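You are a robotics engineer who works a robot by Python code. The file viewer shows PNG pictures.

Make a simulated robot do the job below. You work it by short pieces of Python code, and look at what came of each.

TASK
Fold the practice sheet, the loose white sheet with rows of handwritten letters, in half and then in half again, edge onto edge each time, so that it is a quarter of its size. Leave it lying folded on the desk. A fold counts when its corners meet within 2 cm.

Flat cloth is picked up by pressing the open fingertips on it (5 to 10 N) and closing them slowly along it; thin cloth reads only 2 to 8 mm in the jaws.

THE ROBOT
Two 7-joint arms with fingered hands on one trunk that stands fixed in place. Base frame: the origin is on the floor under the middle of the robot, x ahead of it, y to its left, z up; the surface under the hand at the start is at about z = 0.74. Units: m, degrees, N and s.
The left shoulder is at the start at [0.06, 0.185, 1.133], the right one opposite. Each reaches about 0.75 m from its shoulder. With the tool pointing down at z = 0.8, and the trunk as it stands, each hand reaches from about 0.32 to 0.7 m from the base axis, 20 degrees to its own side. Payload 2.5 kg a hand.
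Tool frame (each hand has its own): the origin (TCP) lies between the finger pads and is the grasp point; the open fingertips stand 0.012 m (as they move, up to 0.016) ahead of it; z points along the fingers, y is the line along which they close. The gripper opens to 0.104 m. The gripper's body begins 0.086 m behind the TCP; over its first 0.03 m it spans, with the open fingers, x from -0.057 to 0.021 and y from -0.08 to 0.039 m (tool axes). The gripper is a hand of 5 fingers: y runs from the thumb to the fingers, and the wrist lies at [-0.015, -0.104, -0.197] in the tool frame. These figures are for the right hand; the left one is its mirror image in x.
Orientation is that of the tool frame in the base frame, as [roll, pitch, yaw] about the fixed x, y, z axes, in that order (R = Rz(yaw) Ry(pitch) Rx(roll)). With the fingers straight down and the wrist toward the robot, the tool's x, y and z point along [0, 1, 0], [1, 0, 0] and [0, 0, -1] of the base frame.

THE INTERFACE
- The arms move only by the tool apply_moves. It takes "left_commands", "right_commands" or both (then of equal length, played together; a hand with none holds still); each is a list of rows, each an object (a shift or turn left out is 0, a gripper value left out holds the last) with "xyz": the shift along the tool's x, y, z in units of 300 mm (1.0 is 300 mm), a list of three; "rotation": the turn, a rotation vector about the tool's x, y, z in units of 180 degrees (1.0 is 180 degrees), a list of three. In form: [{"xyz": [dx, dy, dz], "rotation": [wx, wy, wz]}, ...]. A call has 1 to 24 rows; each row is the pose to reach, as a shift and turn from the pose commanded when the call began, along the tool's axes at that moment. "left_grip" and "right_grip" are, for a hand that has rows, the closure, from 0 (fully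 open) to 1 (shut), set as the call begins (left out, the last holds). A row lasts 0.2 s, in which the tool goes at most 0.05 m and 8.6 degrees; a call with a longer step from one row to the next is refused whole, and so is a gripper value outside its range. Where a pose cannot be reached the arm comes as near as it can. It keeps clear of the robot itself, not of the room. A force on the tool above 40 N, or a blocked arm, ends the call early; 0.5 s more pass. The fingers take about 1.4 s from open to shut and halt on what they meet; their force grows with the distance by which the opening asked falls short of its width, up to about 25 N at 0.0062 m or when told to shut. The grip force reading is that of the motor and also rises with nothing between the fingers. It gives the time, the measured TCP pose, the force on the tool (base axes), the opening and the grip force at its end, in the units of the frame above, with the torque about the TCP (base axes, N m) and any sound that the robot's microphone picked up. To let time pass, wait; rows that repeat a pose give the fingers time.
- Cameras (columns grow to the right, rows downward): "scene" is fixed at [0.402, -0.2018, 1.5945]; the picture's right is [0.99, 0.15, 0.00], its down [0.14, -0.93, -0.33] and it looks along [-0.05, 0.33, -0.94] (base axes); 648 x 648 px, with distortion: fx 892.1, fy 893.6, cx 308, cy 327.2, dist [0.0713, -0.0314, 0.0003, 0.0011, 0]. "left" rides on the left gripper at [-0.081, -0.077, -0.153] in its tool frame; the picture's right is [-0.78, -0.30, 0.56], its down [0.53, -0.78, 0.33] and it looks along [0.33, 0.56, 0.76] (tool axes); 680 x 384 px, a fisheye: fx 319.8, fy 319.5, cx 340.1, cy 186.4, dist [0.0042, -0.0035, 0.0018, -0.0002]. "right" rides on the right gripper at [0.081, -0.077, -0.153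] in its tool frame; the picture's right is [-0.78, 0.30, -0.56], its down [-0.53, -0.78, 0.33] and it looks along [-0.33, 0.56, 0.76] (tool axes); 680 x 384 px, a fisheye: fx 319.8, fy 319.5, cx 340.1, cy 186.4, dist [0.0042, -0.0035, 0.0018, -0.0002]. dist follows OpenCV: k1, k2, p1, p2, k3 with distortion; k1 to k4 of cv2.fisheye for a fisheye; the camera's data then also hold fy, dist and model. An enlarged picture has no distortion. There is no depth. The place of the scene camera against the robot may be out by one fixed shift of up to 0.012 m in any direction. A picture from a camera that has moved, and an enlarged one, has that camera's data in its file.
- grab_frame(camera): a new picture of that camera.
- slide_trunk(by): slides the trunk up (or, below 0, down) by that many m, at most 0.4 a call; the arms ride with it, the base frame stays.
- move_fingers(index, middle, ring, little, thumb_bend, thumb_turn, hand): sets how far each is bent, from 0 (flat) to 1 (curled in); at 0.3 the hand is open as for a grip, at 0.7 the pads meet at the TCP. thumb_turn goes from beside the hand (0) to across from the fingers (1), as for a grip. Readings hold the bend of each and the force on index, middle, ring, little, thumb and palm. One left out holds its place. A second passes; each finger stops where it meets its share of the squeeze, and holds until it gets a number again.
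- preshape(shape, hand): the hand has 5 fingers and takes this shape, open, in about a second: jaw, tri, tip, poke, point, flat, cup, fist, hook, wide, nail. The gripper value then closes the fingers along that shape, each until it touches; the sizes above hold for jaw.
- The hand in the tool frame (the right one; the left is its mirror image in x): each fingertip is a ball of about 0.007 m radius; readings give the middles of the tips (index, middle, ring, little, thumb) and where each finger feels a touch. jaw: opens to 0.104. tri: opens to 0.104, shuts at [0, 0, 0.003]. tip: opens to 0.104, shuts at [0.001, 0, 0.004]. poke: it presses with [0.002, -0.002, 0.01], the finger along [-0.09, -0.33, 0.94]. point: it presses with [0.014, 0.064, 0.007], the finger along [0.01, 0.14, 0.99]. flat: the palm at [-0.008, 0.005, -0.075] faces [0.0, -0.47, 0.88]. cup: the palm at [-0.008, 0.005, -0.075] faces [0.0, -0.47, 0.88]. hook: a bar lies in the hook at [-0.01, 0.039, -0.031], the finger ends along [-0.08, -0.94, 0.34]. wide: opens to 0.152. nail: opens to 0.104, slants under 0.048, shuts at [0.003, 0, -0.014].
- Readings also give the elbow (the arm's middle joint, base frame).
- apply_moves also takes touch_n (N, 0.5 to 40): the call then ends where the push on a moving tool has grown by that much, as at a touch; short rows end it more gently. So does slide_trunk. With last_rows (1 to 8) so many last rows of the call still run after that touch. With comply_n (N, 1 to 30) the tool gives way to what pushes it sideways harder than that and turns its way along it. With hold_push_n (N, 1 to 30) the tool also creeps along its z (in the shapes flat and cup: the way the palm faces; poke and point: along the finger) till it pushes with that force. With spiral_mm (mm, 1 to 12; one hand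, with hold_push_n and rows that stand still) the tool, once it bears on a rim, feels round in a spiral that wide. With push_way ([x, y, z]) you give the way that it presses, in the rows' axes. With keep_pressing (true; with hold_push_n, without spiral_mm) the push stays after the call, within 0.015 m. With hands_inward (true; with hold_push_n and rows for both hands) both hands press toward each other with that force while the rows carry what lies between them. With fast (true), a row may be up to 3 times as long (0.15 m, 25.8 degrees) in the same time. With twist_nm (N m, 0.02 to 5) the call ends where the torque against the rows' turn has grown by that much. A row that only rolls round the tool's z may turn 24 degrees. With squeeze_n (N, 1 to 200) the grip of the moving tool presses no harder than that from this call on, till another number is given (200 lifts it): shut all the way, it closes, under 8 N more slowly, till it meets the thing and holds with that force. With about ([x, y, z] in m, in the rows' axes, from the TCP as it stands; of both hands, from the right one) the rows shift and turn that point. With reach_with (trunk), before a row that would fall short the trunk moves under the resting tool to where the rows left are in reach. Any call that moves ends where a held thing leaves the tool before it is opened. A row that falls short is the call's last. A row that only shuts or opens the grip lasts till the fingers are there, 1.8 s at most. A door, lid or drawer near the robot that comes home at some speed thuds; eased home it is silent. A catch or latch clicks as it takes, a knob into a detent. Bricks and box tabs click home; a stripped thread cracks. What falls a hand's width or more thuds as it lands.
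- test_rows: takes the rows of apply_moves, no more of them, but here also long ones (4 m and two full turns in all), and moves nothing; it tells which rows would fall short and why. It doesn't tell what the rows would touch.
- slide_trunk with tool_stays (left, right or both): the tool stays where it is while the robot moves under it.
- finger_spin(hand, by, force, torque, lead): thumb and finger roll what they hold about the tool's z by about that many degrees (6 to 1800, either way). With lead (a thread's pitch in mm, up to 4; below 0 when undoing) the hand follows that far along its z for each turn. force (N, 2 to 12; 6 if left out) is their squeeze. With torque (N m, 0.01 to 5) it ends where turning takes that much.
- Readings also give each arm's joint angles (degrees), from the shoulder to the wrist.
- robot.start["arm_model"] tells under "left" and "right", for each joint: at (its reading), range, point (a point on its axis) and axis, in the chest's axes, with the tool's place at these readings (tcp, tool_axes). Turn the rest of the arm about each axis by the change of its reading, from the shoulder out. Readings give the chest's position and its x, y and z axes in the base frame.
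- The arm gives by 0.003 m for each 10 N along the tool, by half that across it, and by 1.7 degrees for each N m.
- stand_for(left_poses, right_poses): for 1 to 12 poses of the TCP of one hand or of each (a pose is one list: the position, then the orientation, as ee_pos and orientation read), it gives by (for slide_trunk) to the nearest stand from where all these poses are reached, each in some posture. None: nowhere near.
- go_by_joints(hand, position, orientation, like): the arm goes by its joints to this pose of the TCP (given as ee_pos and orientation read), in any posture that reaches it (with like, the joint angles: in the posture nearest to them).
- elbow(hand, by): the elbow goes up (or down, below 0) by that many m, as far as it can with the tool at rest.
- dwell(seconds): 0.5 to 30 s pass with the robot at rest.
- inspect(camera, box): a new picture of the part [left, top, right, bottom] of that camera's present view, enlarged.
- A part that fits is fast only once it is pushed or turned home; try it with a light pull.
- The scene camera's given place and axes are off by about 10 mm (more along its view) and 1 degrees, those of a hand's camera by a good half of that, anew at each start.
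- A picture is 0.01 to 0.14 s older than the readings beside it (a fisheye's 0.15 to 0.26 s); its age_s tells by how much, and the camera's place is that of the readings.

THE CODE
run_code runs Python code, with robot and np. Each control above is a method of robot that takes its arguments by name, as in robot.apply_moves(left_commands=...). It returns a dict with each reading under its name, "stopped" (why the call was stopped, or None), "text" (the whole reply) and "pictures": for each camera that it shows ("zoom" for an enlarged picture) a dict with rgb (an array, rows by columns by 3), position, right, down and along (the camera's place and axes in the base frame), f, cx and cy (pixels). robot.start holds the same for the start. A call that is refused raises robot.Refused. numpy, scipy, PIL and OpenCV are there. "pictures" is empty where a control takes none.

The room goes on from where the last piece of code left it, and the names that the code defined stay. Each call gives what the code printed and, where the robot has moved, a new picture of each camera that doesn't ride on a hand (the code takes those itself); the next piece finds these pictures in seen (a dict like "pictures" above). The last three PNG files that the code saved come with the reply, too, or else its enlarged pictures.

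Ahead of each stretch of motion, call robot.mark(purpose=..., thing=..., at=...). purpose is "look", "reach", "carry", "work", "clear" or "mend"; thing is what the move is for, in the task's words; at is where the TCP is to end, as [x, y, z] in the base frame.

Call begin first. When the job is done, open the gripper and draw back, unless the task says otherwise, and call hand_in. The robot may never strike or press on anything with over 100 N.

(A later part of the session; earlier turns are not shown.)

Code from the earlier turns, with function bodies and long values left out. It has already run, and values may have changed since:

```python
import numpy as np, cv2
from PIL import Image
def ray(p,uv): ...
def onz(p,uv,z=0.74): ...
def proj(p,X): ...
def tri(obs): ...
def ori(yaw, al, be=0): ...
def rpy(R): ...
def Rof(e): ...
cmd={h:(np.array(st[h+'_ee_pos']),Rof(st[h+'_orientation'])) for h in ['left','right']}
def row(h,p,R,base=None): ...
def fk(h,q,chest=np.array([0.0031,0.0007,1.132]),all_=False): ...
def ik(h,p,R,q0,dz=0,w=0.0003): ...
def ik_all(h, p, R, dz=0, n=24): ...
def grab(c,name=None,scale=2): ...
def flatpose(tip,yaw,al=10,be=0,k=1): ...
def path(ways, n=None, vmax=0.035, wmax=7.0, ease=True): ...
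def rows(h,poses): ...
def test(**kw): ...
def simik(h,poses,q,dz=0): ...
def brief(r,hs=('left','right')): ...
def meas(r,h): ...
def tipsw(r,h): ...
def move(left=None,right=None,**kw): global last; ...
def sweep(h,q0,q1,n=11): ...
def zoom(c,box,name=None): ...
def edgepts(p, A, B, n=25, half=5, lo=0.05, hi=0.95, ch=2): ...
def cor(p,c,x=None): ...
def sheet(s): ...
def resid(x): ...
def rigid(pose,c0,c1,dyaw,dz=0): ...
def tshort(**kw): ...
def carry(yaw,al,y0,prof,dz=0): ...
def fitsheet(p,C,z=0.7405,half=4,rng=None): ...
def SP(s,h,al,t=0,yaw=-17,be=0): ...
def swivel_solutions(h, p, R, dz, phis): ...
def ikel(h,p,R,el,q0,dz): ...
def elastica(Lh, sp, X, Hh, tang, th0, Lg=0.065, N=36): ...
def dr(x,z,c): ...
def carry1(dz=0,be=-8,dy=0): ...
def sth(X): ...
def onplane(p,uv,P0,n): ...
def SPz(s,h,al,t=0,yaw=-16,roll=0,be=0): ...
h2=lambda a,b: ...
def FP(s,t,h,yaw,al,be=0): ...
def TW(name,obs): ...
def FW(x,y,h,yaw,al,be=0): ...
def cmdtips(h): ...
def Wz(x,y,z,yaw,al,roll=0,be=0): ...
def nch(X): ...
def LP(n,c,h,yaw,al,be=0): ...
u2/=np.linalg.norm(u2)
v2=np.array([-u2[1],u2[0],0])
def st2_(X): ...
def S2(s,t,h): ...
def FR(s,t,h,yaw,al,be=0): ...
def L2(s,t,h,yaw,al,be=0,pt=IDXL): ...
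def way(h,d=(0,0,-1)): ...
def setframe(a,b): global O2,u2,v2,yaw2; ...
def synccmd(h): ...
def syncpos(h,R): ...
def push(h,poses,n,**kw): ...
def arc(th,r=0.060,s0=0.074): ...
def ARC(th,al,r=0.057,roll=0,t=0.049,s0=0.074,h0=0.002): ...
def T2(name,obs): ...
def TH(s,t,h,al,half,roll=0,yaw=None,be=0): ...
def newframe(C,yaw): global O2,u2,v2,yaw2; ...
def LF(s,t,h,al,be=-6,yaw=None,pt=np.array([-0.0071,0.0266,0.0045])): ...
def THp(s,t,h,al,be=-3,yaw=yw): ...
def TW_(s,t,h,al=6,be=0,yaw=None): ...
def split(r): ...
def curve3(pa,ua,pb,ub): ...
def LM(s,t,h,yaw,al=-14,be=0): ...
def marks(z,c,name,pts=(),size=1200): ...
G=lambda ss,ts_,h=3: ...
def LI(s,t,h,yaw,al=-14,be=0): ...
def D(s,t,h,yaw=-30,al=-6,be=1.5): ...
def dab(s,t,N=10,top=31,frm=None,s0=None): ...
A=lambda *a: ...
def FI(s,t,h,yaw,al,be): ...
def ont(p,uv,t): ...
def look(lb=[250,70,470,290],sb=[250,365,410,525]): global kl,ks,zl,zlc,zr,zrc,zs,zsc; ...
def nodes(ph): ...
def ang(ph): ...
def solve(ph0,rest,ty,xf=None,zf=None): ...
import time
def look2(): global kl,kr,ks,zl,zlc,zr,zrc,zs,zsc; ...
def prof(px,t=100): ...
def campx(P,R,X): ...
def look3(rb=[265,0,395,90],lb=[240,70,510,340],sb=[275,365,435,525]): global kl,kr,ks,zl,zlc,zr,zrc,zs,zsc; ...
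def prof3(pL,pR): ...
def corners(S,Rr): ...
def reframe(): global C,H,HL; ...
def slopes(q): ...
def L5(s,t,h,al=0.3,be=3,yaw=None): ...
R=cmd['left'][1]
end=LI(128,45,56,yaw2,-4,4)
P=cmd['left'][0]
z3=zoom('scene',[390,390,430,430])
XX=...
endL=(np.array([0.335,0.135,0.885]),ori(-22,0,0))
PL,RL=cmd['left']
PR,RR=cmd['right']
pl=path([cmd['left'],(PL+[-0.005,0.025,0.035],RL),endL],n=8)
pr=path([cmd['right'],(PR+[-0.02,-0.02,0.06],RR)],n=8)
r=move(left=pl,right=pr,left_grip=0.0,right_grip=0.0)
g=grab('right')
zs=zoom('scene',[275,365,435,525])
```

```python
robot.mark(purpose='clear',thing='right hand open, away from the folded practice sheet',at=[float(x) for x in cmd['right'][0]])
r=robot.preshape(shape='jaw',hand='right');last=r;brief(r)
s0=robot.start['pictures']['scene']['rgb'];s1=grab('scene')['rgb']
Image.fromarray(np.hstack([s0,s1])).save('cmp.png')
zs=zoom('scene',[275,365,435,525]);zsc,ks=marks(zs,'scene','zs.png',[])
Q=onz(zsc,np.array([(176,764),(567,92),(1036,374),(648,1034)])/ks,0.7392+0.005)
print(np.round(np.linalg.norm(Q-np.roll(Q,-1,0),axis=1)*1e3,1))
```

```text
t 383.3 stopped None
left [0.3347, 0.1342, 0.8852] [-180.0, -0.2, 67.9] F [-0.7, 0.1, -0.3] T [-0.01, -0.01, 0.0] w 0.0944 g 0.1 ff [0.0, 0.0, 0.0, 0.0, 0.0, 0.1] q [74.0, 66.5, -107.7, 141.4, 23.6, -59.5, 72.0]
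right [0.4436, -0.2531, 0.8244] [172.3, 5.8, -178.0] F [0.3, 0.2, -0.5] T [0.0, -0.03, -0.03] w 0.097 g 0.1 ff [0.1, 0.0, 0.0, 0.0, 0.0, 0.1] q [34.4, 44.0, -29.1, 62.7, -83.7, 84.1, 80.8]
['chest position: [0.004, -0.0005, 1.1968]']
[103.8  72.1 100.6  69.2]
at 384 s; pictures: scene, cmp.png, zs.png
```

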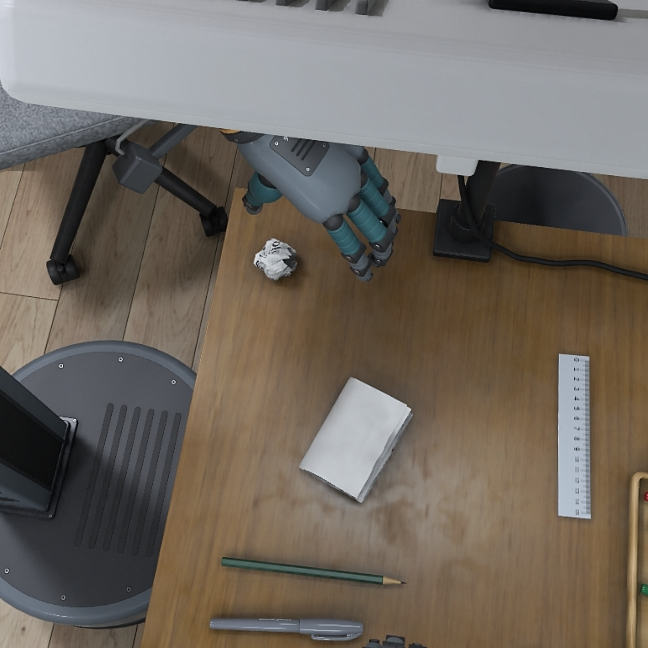

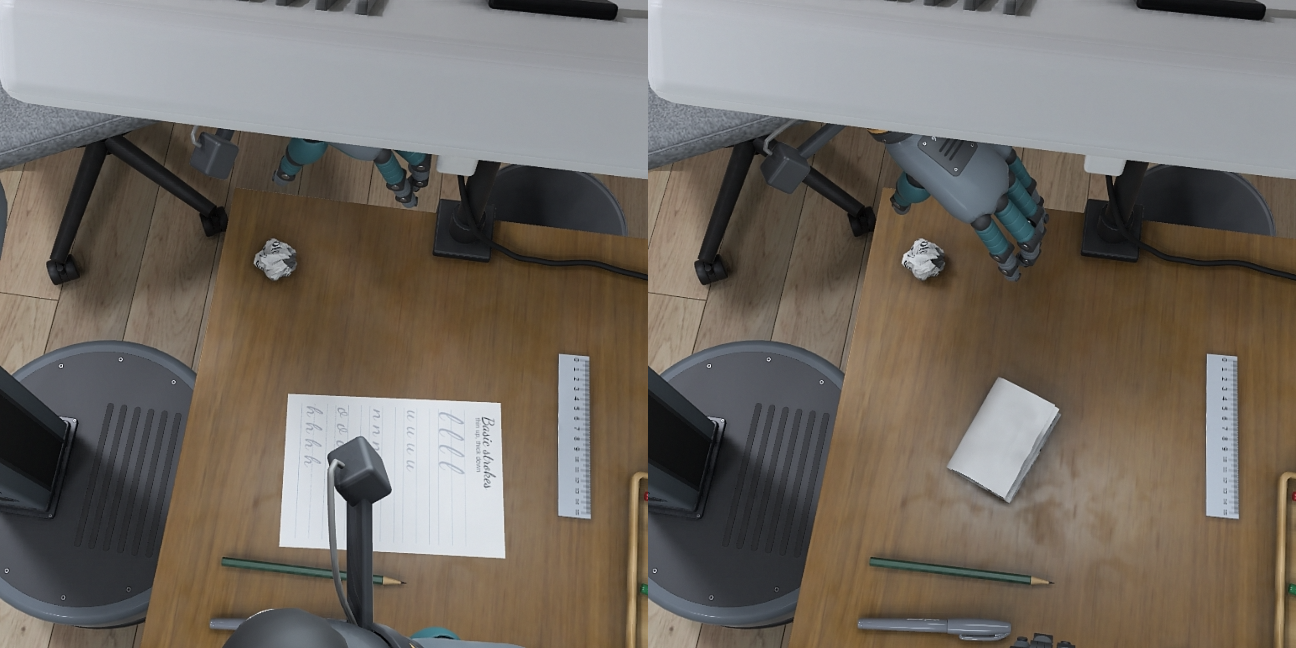

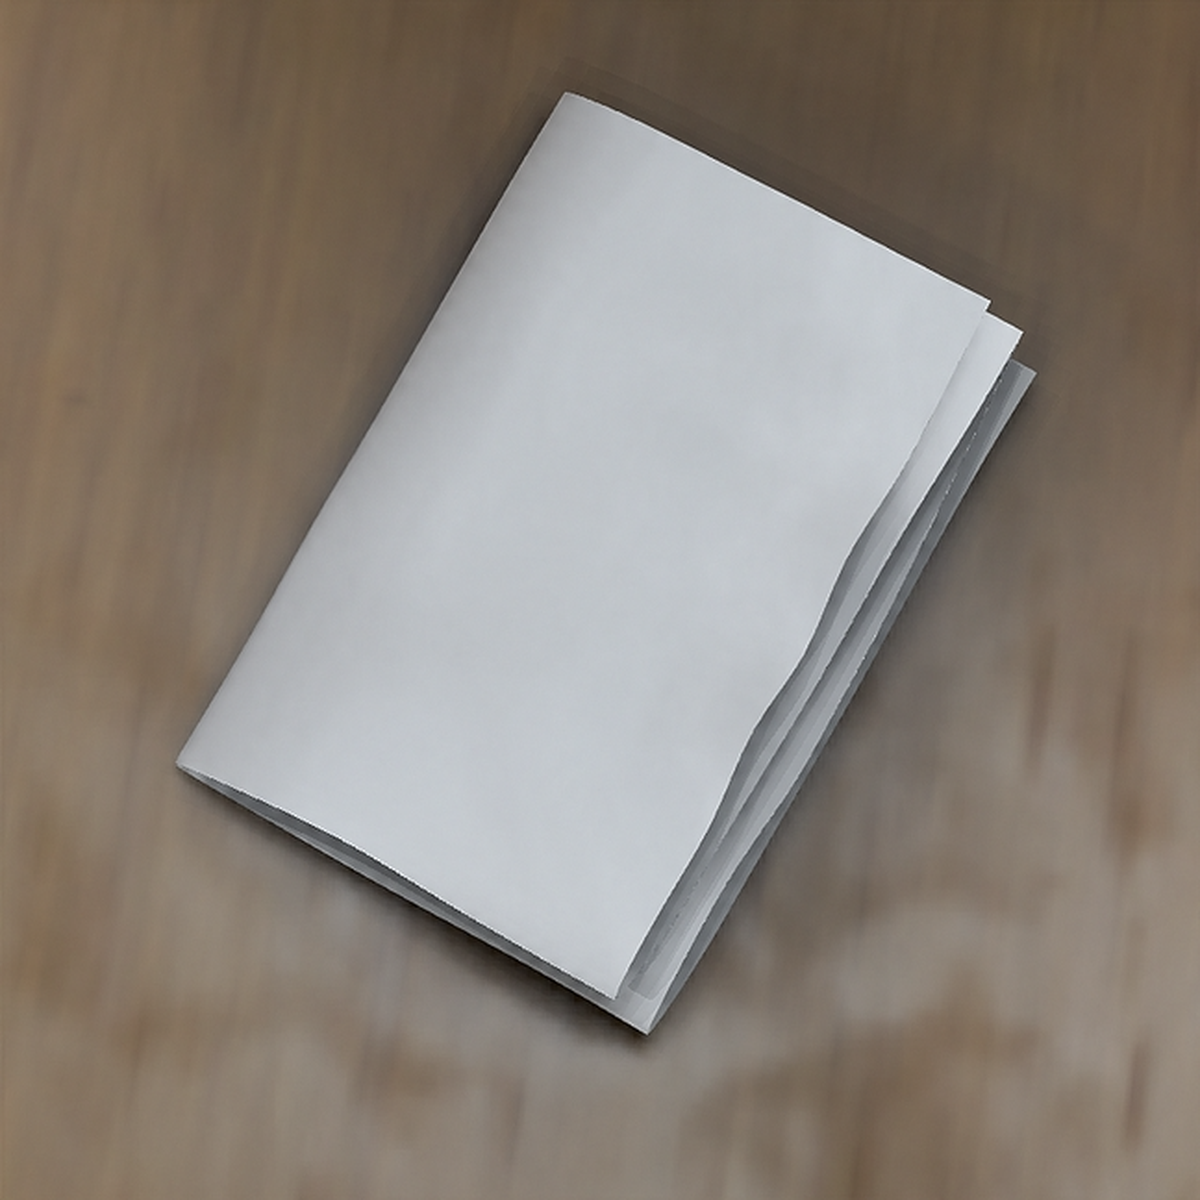

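Request:
hand_in()

```text
Handed in.
```

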